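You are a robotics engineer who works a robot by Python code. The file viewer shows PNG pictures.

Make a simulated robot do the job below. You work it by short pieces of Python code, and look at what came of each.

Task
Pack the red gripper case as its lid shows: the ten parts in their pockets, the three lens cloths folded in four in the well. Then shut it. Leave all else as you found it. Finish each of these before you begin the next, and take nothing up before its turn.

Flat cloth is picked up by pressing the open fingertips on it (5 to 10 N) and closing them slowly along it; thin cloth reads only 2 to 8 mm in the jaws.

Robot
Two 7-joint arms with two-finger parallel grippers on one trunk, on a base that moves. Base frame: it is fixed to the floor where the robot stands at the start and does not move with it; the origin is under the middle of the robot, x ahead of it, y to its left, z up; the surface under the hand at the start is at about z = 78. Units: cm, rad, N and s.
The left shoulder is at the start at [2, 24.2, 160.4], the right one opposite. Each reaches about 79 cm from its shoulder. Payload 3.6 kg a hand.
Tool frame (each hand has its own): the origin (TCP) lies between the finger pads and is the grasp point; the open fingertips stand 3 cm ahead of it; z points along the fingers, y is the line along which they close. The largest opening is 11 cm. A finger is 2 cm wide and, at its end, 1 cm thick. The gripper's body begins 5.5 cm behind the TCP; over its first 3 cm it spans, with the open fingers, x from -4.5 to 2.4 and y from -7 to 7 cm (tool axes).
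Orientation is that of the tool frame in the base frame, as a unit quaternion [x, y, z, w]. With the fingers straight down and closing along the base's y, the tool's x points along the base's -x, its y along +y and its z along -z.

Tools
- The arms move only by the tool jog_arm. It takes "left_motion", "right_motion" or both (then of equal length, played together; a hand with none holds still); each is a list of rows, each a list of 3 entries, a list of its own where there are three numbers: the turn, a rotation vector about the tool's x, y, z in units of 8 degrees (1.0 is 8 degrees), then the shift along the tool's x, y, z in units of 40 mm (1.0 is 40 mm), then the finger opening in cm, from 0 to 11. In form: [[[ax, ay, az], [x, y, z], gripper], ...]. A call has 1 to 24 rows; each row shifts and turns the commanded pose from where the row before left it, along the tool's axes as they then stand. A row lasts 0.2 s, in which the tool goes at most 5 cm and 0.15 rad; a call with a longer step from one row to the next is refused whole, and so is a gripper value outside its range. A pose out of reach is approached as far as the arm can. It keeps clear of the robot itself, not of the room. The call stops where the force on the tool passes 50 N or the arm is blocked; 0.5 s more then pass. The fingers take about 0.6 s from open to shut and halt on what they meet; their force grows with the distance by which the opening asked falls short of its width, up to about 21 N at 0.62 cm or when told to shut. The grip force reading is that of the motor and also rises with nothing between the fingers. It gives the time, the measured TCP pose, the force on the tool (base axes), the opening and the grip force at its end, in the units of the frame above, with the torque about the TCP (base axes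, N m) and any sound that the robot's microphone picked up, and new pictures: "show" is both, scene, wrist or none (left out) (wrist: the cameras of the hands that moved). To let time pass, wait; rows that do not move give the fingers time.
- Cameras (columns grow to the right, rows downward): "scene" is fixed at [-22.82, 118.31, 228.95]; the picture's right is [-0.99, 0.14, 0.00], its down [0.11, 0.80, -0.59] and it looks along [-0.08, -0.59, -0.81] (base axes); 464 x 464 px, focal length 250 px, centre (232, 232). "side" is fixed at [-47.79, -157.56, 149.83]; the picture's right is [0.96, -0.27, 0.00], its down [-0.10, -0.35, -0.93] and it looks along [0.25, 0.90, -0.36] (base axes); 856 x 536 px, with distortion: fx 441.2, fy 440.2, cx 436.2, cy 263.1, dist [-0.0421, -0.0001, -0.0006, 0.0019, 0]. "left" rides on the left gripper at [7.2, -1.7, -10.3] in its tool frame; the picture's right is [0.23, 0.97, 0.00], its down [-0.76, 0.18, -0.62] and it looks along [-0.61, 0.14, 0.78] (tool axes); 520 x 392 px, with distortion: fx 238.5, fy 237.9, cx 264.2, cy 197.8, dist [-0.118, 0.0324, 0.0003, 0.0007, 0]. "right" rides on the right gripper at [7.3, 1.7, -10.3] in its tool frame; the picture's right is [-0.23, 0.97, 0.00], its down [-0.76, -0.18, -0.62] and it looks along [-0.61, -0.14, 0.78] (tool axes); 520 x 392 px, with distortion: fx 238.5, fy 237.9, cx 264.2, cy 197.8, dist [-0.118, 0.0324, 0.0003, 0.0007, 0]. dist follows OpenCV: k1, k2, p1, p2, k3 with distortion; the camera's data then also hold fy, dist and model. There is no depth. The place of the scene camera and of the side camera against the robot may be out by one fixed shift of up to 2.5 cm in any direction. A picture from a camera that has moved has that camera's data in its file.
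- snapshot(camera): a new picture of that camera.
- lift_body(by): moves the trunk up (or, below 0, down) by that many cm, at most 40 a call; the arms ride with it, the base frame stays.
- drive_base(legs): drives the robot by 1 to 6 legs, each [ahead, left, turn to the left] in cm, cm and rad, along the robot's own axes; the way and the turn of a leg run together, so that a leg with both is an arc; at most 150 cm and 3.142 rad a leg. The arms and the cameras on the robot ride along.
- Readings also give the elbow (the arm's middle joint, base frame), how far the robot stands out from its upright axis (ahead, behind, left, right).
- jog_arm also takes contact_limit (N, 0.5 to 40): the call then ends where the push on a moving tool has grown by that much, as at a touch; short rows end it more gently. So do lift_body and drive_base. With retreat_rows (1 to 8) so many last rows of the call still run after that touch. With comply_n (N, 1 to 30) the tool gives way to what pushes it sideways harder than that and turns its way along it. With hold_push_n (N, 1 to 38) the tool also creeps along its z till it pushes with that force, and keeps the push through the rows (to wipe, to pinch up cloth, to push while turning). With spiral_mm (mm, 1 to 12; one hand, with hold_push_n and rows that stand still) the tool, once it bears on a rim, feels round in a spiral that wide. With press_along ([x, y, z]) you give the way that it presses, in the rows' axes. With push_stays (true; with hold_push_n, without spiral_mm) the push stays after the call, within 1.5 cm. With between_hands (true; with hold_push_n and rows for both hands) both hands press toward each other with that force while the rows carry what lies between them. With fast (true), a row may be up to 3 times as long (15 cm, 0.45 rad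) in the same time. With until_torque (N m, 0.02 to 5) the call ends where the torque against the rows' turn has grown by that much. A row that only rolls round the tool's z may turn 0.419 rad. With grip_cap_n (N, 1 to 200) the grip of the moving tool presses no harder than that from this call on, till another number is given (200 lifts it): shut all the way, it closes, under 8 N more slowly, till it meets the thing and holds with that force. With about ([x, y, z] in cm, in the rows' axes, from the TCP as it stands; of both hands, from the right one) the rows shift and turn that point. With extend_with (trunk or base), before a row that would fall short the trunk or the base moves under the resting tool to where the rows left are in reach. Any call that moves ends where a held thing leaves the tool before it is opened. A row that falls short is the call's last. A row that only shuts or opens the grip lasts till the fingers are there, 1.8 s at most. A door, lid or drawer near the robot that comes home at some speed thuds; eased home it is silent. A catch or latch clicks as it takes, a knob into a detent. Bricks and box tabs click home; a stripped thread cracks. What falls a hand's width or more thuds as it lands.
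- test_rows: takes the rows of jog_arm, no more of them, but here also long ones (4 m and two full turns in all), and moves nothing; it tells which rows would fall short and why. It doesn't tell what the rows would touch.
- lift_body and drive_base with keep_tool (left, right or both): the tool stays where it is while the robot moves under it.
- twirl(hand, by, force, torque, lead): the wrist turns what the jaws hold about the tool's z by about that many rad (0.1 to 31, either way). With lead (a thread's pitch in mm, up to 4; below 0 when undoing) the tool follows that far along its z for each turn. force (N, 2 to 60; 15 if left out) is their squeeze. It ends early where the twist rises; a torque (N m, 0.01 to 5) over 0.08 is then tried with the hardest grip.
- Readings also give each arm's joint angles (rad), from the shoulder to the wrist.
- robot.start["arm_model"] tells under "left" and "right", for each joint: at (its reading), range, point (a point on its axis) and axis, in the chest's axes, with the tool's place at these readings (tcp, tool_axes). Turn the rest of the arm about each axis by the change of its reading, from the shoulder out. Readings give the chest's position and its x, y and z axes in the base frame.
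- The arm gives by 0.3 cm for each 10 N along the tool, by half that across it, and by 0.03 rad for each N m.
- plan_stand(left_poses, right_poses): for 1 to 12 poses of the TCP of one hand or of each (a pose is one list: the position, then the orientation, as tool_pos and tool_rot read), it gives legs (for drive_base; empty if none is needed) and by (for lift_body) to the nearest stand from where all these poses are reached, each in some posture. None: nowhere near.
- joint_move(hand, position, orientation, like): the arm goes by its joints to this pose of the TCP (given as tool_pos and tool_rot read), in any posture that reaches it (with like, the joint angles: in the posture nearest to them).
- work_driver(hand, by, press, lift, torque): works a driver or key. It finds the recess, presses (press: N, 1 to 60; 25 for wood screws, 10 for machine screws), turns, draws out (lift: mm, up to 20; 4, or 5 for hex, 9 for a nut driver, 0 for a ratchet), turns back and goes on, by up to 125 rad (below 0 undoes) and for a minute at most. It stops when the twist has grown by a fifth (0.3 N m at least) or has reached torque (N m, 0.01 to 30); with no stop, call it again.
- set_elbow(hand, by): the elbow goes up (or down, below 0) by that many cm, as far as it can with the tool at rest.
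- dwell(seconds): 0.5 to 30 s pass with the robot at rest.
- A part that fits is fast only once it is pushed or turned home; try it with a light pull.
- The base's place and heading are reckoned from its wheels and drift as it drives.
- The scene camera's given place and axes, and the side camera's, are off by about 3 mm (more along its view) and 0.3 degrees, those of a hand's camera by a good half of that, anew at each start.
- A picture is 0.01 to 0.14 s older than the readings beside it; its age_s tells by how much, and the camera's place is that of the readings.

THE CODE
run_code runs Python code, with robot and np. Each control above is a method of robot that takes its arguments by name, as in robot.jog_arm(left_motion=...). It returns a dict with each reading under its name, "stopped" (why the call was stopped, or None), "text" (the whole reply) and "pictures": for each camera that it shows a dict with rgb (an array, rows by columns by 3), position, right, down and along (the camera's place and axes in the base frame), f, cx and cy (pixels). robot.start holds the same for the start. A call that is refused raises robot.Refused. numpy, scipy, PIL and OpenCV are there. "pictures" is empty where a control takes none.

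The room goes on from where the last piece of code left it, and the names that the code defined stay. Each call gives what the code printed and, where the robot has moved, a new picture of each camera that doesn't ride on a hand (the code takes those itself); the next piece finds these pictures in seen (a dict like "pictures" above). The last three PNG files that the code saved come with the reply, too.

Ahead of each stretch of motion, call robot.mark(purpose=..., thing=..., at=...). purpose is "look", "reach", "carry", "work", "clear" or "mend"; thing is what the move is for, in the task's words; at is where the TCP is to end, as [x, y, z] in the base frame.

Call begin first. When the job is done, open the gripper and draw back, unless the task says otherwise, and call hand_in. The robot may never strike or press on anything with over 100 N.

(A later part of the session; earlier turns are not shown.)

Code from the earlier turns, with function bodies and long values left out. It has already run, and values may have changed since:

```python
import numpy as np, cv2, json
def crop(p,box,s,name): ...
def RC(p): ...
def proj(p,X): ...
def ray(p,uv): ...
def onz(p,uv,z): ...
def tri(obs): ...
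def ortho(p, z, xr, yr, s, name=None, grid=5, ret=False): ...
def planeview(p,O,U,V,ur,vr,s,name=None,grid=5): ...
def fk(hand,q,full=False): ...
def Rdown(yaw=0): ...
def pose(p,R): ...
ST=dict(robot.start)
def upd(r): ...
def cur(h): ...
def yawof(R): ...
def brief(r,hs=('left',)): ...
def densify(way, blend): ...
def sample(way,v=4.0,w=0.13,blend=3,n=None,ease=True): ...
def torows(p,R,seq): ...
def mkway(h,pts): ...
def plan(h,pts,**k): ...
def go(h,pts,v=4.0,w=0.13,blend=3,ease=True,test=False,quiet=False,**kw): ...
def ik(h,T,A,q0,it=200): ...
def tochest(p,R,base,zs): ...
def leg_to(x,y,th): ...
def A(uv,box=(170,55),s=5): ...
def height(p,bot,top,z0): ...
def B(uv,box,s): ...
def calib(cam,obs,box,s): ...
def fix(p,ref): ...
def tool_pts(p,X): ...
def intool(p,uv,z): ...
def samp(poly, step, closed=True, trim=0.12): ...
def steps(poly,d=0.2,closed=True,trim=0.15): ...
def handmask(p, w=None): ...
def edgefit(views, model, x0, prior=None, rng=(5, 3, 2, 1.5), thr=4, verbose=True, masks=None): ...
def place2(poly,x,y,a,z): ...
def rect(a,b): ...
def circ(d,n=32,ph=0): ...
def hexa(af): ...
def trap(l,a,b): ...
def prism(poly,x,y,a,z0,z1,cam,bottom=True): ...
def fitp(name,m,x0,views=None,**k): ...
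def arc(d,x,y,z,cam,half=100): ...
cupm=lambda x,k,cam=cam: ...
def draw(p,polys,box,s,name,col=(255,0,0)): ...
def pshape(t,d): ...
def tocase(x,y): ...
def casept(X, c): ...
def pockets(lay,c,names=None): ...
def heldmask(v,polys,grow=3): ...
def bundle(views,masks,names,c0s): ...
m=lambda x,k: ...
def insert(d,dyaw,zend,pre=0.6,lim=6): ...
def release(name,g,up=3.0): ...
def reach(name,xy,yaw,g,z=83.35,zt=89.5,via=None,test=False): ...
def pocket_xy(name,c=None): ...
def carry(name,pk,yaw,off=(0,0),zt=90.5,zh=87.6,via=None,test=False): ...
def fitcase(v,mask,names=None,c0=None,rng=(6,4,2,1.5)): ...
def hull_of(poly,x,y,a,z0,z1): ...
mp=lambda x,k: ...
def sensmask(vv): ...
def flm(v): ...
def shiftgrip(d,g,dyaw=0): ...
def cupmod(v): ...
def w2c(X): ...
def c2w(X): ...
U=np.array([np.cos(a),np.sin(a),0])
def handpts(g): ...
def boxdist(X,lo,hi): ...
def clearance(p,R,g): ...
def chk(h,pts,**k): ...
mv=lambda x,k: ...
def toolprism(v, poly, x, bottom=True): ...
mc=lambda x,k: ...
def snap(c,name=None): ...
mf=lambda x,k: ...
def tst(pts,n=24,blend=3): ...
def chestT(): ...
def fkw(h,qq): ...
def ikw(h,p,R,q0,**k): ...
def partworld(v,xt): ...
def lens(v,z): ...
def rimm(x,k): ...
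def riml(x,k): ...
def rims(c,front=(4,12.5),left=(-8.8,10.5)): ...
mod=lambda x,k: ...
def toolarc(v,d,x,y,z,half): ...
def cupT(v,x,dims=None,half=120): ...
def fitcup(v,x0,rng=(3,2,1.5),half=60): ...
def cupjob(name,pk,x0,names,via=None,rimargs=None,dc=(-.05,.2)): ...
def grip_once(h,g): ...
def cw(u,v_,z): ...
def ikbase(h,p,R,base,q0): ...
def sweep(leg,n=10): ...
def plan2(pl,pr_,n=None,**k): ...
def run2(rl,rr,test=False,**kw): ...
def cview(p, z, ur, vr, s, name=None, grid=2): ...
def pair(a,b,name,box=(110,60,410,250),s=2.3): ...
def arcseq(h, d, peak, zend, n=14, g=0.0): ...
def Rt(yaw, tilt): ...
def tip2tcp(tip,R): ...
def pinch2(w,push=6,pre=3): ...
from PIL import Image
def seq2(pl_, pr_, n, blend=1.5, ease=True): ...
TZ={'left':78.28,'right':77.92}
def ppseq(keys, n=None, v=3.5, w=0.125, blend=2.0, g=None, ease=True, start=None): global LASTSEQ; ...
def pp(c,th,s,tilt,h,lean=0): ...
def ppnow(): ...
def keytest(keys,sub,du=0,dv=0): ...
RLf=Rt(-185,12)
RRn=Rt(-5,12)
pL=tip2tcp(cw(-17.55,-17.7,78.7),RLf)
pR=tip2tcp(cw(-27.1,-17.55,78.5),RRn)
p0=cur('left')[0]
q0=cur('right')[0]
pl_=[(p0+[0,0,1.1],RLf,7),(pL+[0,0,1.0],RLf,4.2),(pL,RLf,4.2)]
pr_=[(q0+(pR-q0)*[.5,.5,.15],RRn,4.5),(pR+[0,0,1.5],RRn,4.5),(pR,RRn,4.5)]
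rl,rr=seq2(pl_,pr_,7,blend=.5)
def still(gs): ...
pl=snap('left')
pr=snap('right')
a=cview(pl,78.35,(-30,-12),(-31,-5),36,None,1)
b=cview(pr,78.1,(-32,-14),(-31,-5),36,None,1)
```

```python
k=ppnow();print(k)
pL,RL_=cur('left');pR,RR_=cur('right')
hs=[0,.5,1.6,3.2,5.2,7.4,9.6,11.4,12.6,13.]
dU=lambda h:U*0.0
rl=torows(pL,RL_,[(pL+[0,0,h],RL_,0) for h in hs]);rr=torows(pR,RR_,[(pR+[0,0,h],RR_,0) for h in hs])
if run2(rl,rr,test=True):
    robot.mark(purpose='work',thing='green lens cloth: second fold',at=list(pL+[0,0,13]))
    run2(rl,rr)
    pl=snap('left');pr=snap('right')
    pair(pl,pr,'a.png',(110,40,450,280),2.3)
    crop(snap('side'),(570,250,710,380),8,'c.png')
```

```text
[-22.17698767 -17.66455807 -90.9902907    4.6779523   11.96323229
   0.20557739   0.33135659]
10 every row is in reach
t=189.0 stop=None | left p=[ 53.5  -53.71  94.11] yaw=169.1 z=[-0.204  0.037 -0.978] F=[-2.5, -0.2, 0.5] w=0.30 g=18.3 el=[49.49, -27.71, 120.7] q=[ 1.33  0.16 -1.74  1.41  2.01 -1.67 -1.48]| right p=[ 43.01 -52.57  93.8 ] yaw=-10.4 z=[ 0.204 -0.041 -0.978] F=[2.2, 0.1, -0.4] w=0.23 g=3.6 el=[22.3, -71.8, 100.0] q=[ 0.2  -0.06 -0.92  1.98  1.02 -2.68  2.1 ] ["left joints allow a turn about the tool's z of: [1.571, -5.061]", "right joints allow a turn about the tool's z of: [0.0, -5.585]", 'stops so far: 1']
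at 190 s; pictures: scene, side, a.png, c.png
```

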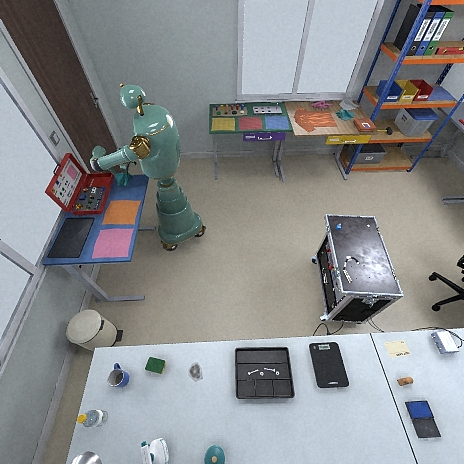

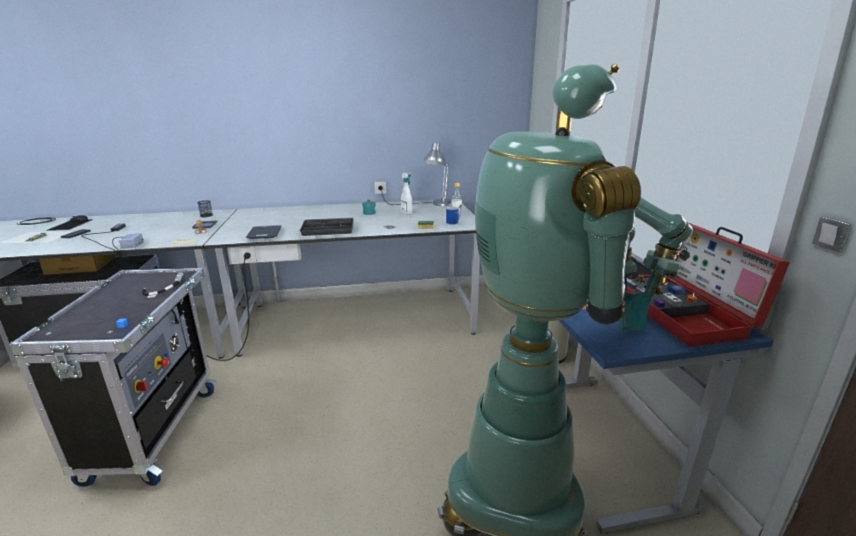

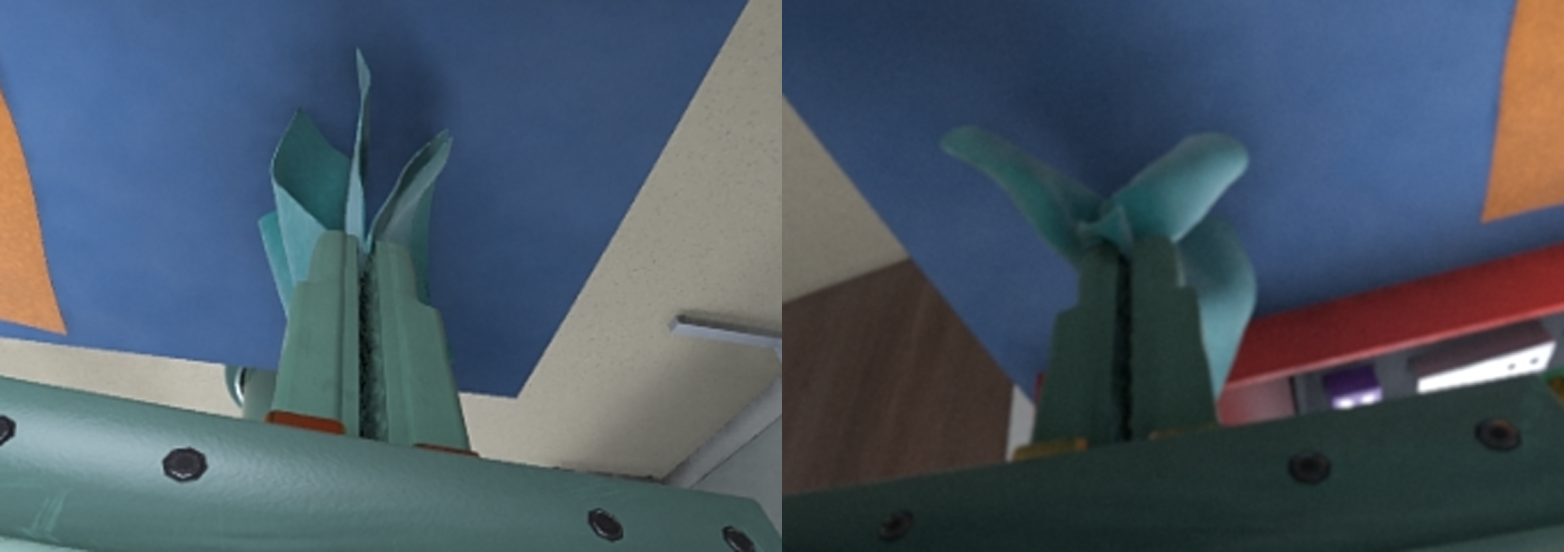

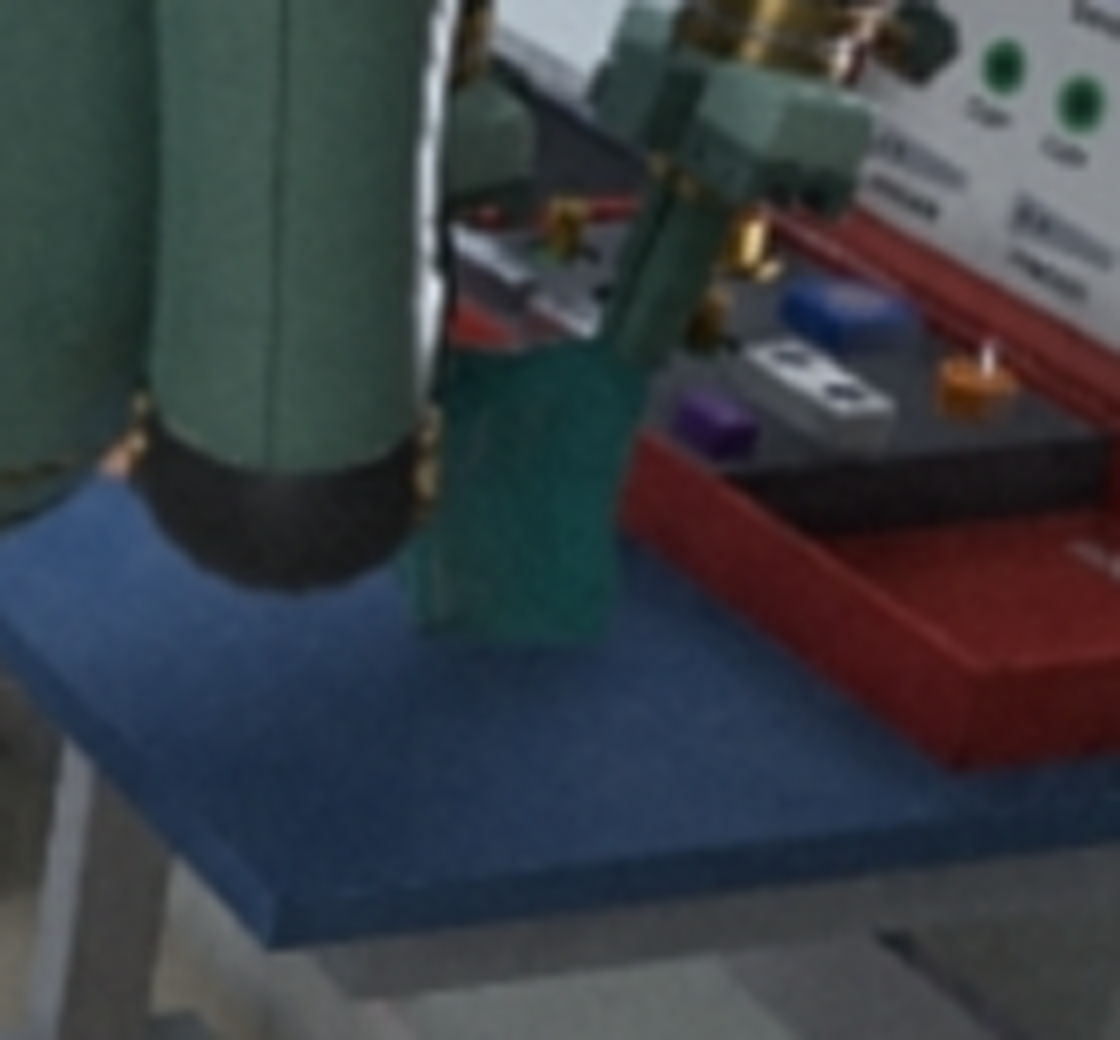

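```python
print(ppnow())
def pchk(keys,sub=6):
    K=[np.array((list(k)+[0])[:7],float) for k in keys];res=[]
    for a,b in zip(K[:-1],K[1:]):
        m=[9,9,9]
        for i in range(sub+1):
            k=a+(b-a)*i/sub;Q=pp(k[:2],*k[2:])
            for h in TZ:
                X=w2c(Q[h][0]+handpts(1.)@Q[h][1].T)
                walls=min(boxdist(X,np.array(lo),np.array(hi)).min() for lo,hi in(((-10,-30.3,78),(-9.45,14,82.95)),((-10,-30.3,78),(12,-29.7,82.95)),((11.5,-30.3,78),(12,14,82.95)),((-10,-13.25,78),(12,14,82.9))))
                parts=boxdist(X,np.array((-9,-11.5,78)),np.array((11,13,85.3))).min()
                m=np.minimum(m,[clearance(*Q[h],1.)[0],walls,parts])
        res.append(np.round(m,1))
    print('lid, walls, parts:',res)
for ue,ln in((4.5,20),(5.5,25),(6.5,25),(7,28)):
    keys=[[-22,-21.5,0,4.5,12,13],[-10,-21.5,0,4.5,12,9.5,10],[-1,-21.5,0,4.5,12,4.5,20],[ue,-21.5,0,4.5,12,1.6,ln]]
    print(ue,ln,end=' ');keytest(keys,[8,3,3,4]);pchk(keys)
```

```text
[-22.21565258 -17.61588794 -90.03672218   4.65454174  11.94729012
  12.9205358    0.09243053]
4.5 20 18 left hand would fall short: row 18 (row 18: the arm is stretched; short by 1.0 cm and 0.0 rad; the last pose is in reach with the trunk moved by -10.0 cm; with extend_with the robot looks for a place from which the rows are in reach)
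lid, walls, parts: [array([9. , 4.2, 5.1]), array([9. , 2.3, 3. ]), array([4.3, 1.4, 1.2])]
5.5 25 18 left hand would fall short: row 18 (row 18: the arm is stretched; short by 0.9 cm and 0.017 rad; the last pose is in reach with the trunk moved by -10.0 cm; with extend_with the robot looks for a place from which the rows are in reach)
lid, walls, parts: [array([9. , 4.2, 5.1]), array([9. , 2.3, 3. ]), array([4.2, 0.6, 1.2])]
6.5 25 18 left hand would fall short: row 18 (row 18: the arm is stretched; short by 1.9 cm and 0.017 rad; the last pose is in reach with the trunk moved by -10.0 cm; with extend_with the robot looks for a place from which the rows are in reach)
lid, walls, parts: [array([9. , 4.2, 5.1]), array([9. , 2.3, 3. ]), array([3.2, 0.6, 1.2])]
7 28 18 left hand would fall short: row 18 (row 18: the arm is stretched; short by 1.7 cm and 0.035 rad; the last pose is in reach with the trunk moved by -10.0 cm; with extend_with the robot looks for a place from which the rows are in reach)
lid, walls, parts: [array([9. , 4.2, 5.1]), array([9. , 2.3, 3. ]), array([3.2, 0.1, 0.9])]
at 190 s; pictures: scene, side
```

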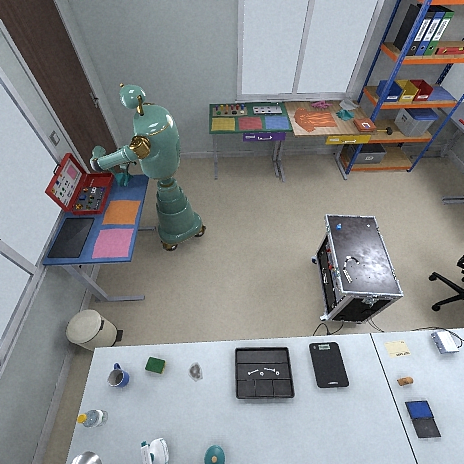

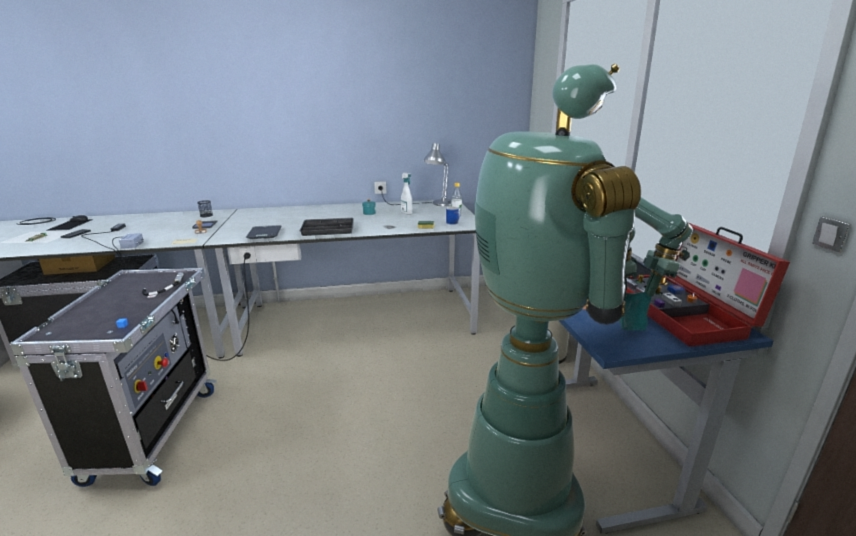

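```python
rl,rr=ppseq([[-21,-21.5,0,4.5,12,13.5]],w=.135)
if run2(rl,rr,test=True):
    robot.mark(purpose='carry',thing='green lens cloth',at=list(pp((5,-21.5),0,4.5,12,1.6,20)['left'][0]))
    r=run2(rl,rr)
    if not r['stopped']:
        r=upd(robot.drive_base(legs=[[3.0,0,0]]));print(r['stopped'],ST['robot x, y, heading'],w2c(np.r_[ST['robot x, y, heading'][:2],0]),ppnow())
    pl=snap('left');pr=snap('right')
    Image.fromarray(np.concatenate([pl['rgb'],pr['rgb']],1)).resize((1560,588),Image.LANCZOS).save('a.png')
    crop(snap('side'),(590,250,730,380),8,'c.png')
```

```text
14 every row is in reach
t=193.7 stop=None | left p=[ 49.64 -52.06  94.65] yaw=-95.5 z=[-0.021 -0.21  -0.977] F=[0.2, -0.3, 0.1] w=0.30 g=18.6 el=[49.3, -20.61, 122.6] q=[ 1.4   0.39 -1.87  1.87  1.59 -1.25  0.32]| right p=[ 48.52 -62.21  94.39] yaw=84.1 z=[ 0.023  0.206 -0.978] F=[0.1, 0.5, 0.0] w=0.23 g=3.3 el=[30.39, -87.81, 105.5] q=[ 0.56  0.43 -0.88  1.98  1.53 -2.14  0.26] ["left joints allow a turn about the tool's z of: [3.316, -2.618]", "right joints allow a turn about the tool's z of: [2.793, -3.142]", 'stops so far: 1']
None [16.41, -51.46, -0.079] [-54.07408906 -19.01889828   0.        ] [-18.11663298 -21.45402957  -0.89475965   4.47932294  12.07519236
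  13.54638911   0.07948227]
at 196 s; pictures: scene, side, a.png, c.png
```

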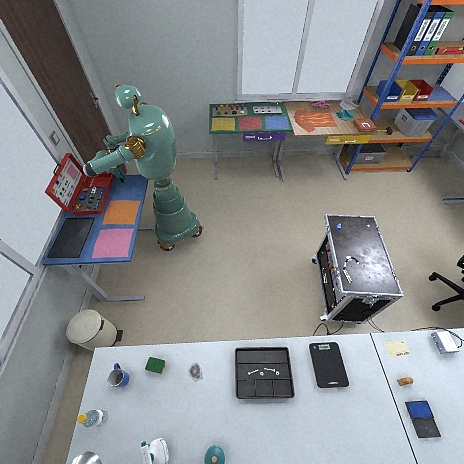

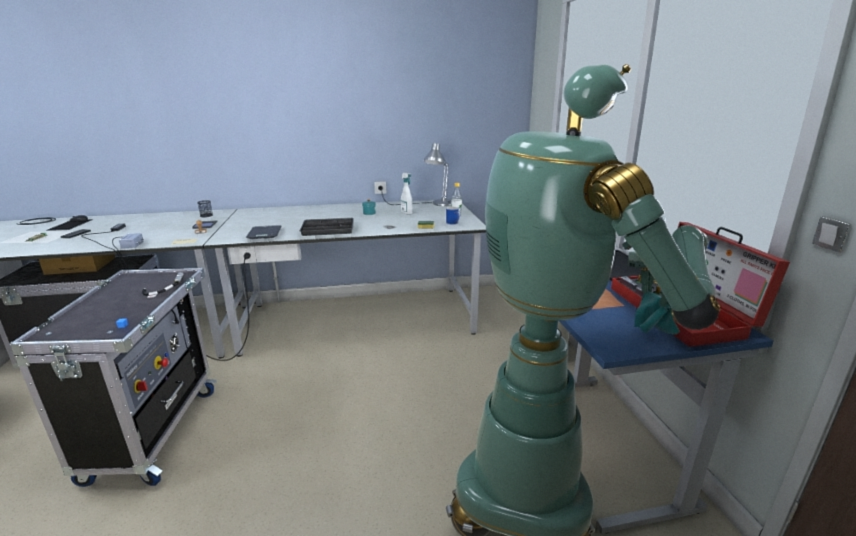

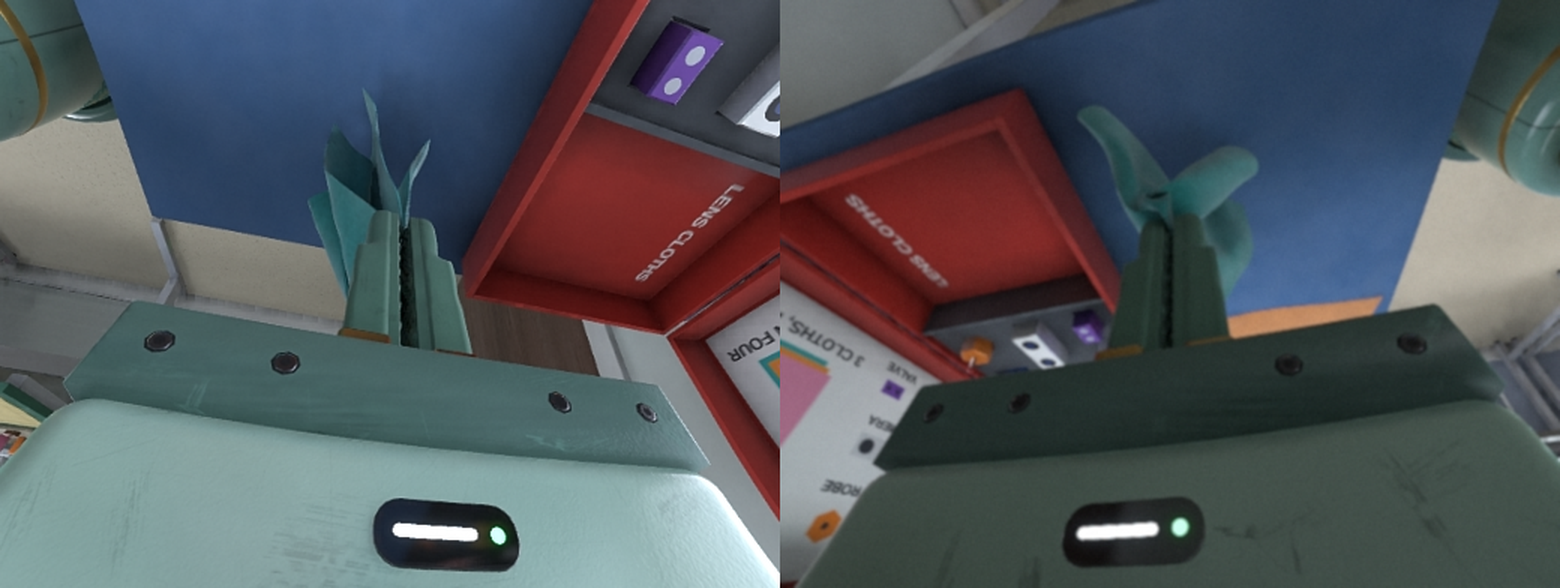

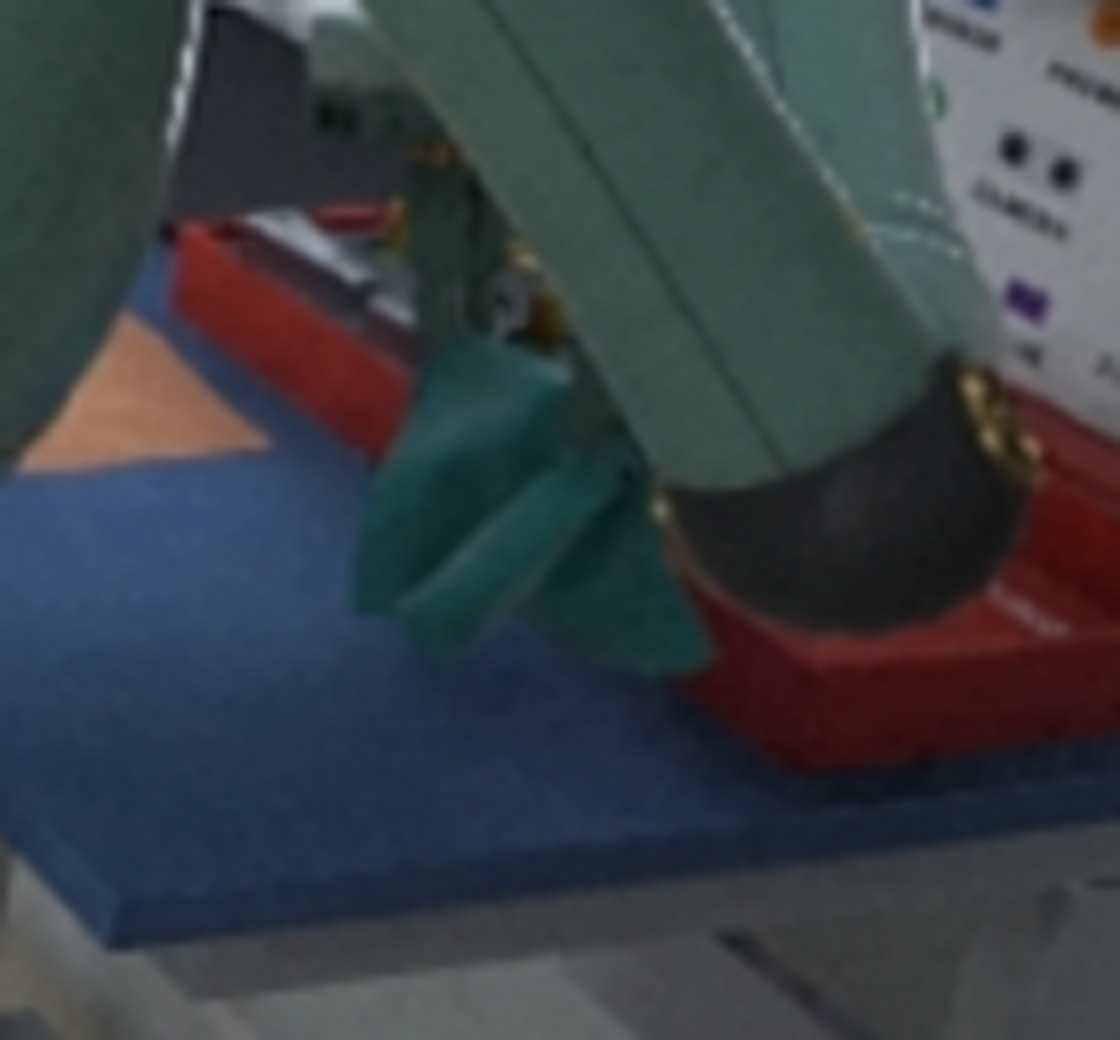

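```python
a=cview(pl,82.95,(-14,14),(-34,-8),27,None,2);b=cview(pr,82.7,(-14,14),(-34,-8),27,None,2)
Image.fromarray(np.concatenate([a,b],1)).save('b.png')
keys=[[-10,-21.5,0,4.55,12,10,8],[-1.5,-21.5,0,4.55,12,5,16],[5.2,-21.5,0,4.55,12,1.7,20]]
pchk([ppnow()]+keys)
rl,rr=ppseq(keys,v=2.2,blend=3);run2(rl,rr,test=True)
```

```text
lid, walls, parts: [array([9. , 4.7, 5.3]), array([9. , 2.6, 4. ]), array([3.6, 1.5, 1.1])]
14 every row is in reach
at 196 s; pictures: scene, side, b.png
```

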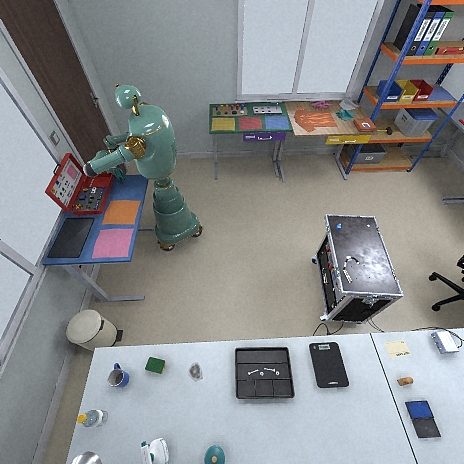

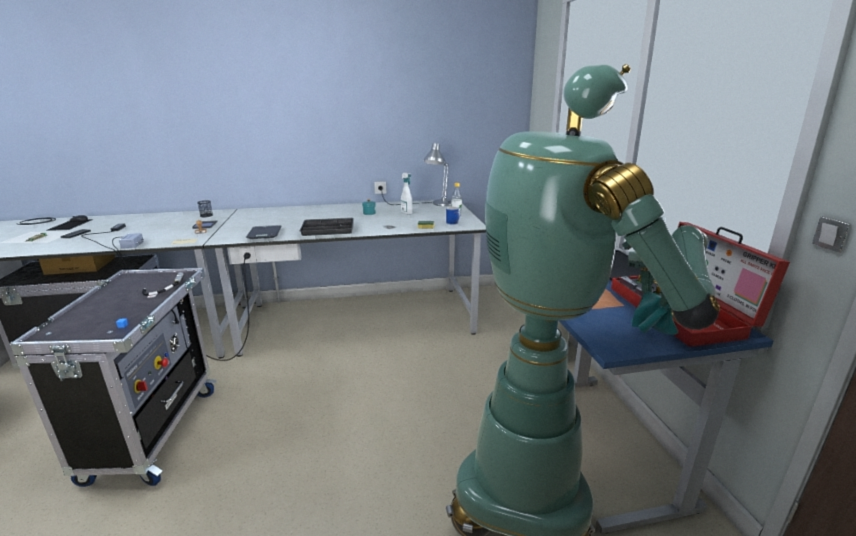

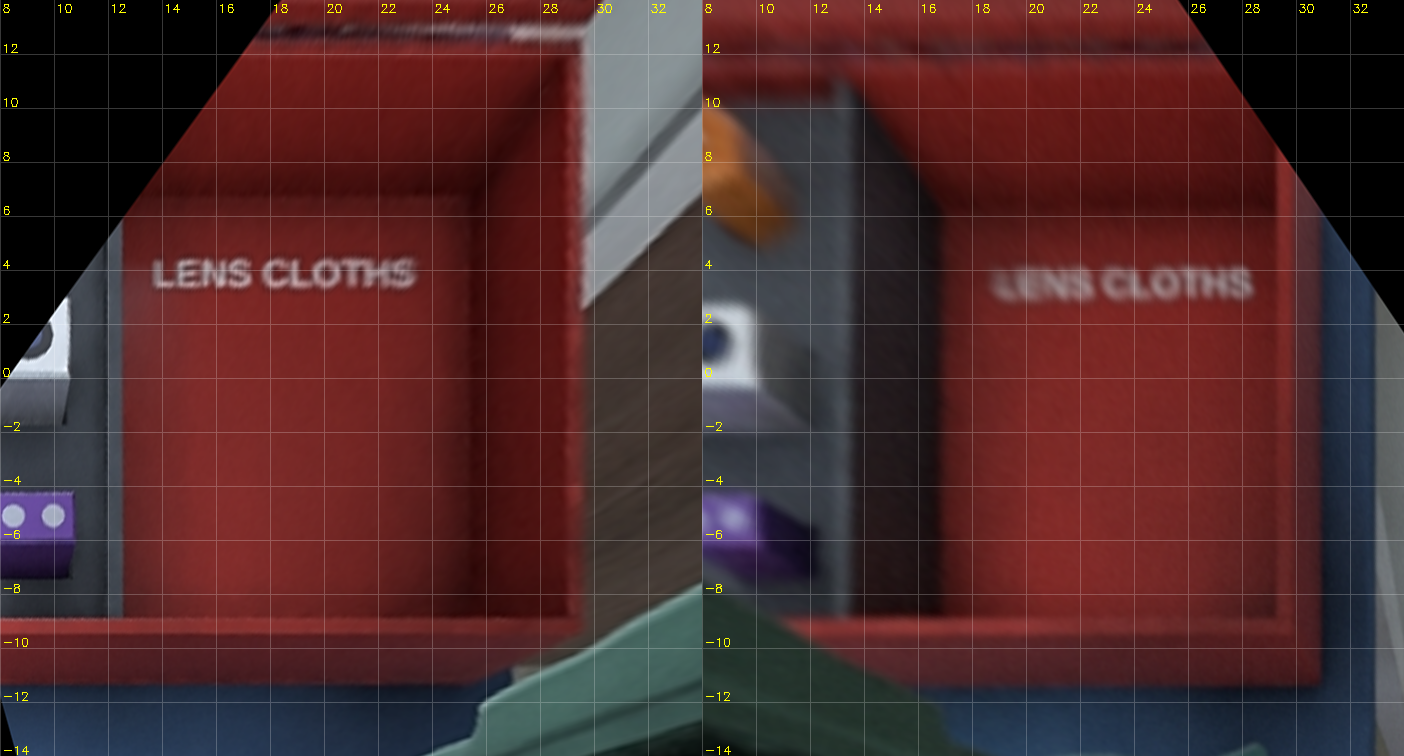

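```python
keys=[[-9.5,-21.0,0,4.55,12,10,8],[-1.0,-21.0,0,4.55,12,5,16],[5.8,-21.0,0,4.55,12,1.7,20]]
rl,rr=ppseq(keys,v=2.0,blend=3)
if run2(rl,rr,test=True):
    r=run2(rl,rr)
    pl=snap('left');pr=snap('right')
    Image.fromarray(np.concatenate([pl['rgb'],pr['rgb']],1)).resize((1560,588),Image.LANCZOS).save('a.png')
    a=cview(pl,79,(-12,14),(-32,-10),27,None,2);b=cview(pr,78.7,(-12,14),(-32,-10),27,None,2)
    Image.fromarray(np.concatenate([a,b],1)).save('b.png')
    crop(snap('side'),(640,260,780,370),8,'c.png');print(ppnow())
```

```text
15 every row is in reach
t=199.5 stop=None | left p=[ 75.43 -54.05  82.7 ] yaw=-100.0 z=[ 0.308 -0.241 -0.92 ] F=[-0.2, -0.6, 1.1] w=0.30 g=17.4 el=[48.4, -35.59, 114.4] q=[ 1.09 -0.09 -1.65  0.44  1.52 -0.79 -0.8 ]| right p=[ 74.37 -64.2   82.39] yaw=88.6 z=[ 0.352  0.175 -0.92 ] F=[-0.3, 0.9, 2.1] w=0.27 g=4.4 el=[42.1, -77.21, 109.4] q=[ 0.84  0.05 -0.86  0.72  0.92 -1.07 -0.81] ["left joints allow a turn about the tool's z of: [2.269, -3.665]", "right joints allow a turn about the tool's z of: [4.189, -2.269]", 'stops so far: 1']
[  5.87803236 -20.99339676  -0.41556872   4.47483491  12.07869517
   1.68531036  19.82641233]
at 200 s; pictures: scene, side, a.png, b.png, c.png
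```

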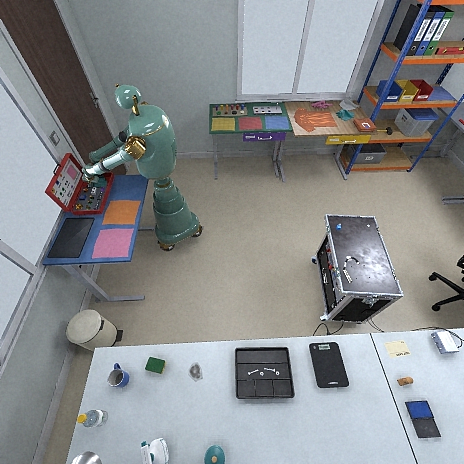

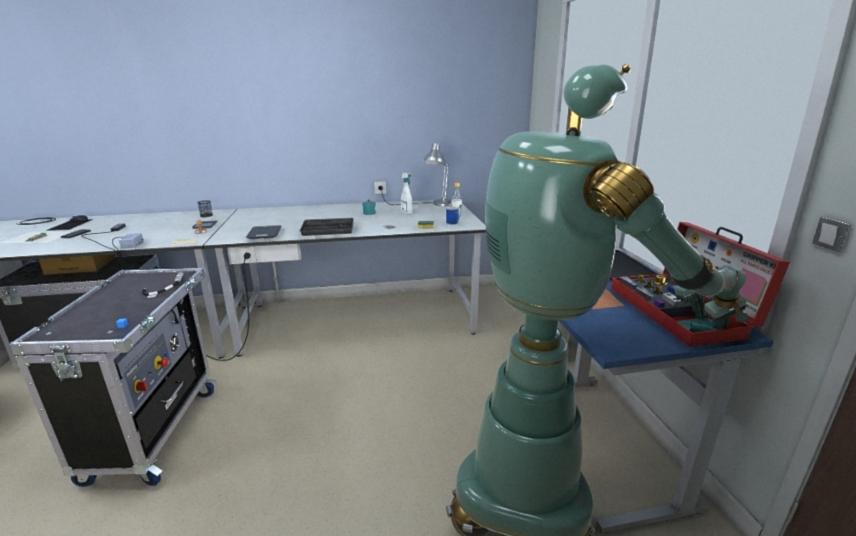

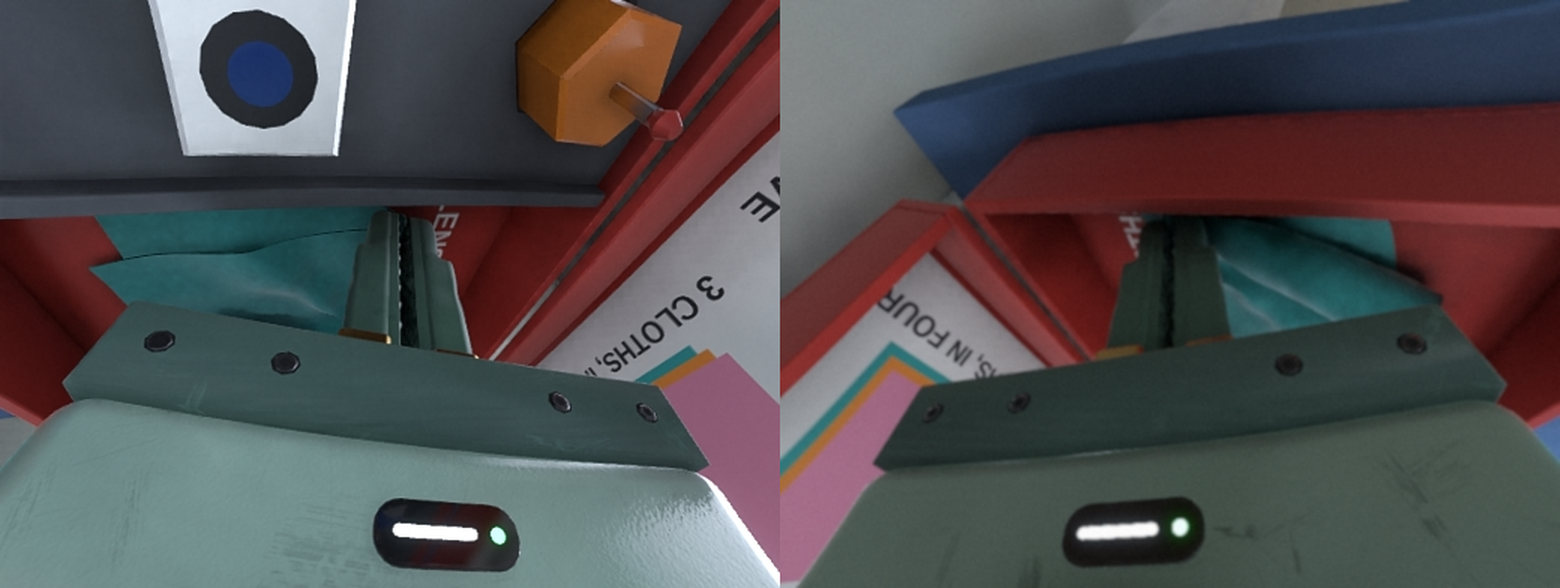

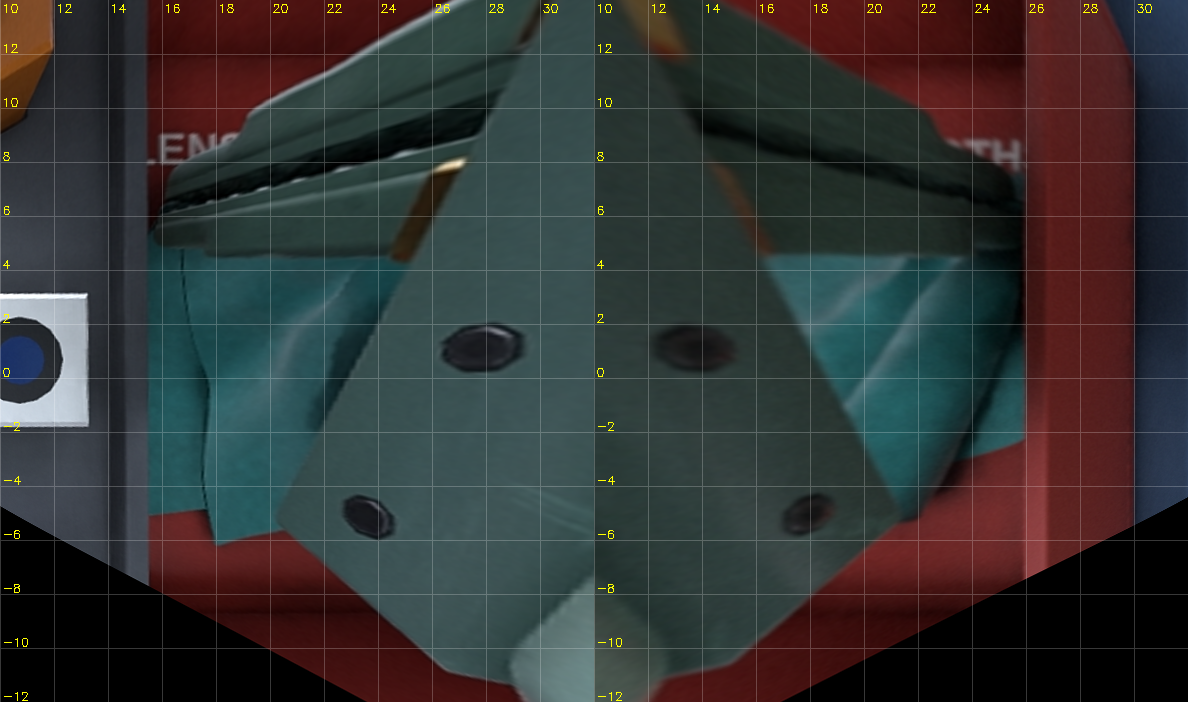

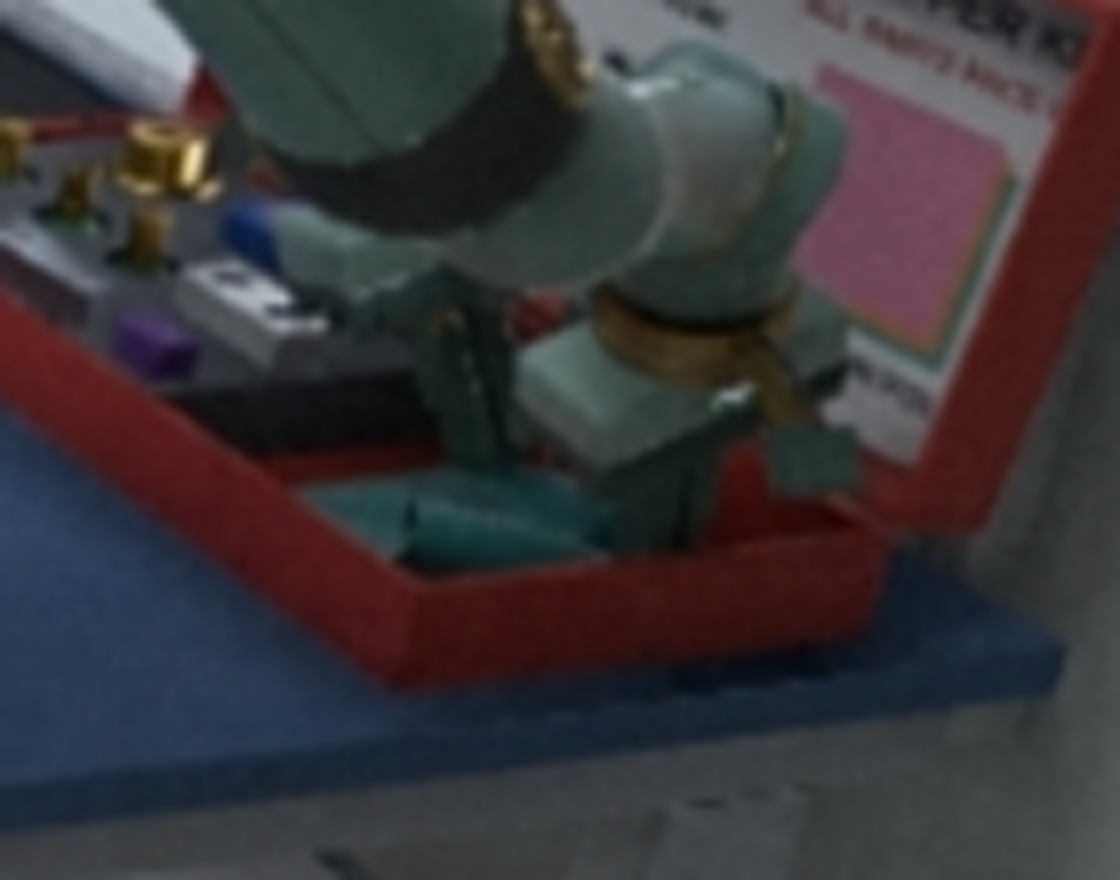

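```python
def release(keys_h=((0.15,1.2),(0.5,2.4),(1.6,3.),(4,3.5),(7.5,4.5),(10.5,4.5),(12,4.5)),back=.4):
    out=[]
    for h in TZ:
        p,R=cur(h);out.append(torows(p,R,[(p+[0,0,z]-U*back*max(0,z-.5),R,g) for z,g in keys_h]))
    return out
rl,rr=release()
if run2(rl,rr,test=True):
    robot.mark(purpose='clear',thing='green lens cloth',at=list(cur('left')[0]+[0,0,12]-4.6*U))
    r=run2(rl,rr)
    pl=snap('left','gL_well');pr=snap('right','gR_well')
    Image.fromarray(np.concatenate([pl['rgb'],pr['rgb']],1)).resize((1560,588),Image.LANCZOS).save('a.png')
    a=cview(pl,79.1,(-12,14),(-32,-10),32,None,2);b=cview(pr,78.8,(-12,14),(-32,-10),32,None,2)
    Image.fromarray(np.concatenate([a,b],1)).save('b.png')
    crop(snap('side'),(650,280,770,370),9,'c.png');print(ppnow())
```

```text
7 every row is in reach
t=201.4 stop=None | left p=[ 70.77 -53.57  94.67] yaw=-100.0 z=[ 0.317 -0.239 -0.918] F=[0.3, -0.1, 0.1] w=4.52 g=0.1 el=[52.61, -24.51, 121.82] q=[ 1.37  0.27 -1.78  1.35  1.39 -1.08 -0.07]| right p=[ 69.76 -63.87  94.33] yaw=88.5 z=[ 0.353  0.173 -0.919] F=[0.3, -0.2, 0.0] w=4.45 g=0.1 el=[39.41, -83.41, 107.98] q=[ 0.75  0.25 -0.8   1.45  1.07 -1.66 -0.35] ["left joints allow a turn about the tool's z of: [2.967, -3.142]", "right joints allow a turn about the tool's z of: [2.793, -2.793]", 'stops so far: 1']
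[  1.23996676 -21.03642929  -0.11990313   4.55450826  11.9307594
  13.6438267   20.11382247]
at 201 s; pictures: scene, side, a.png, b.png, c.png
```

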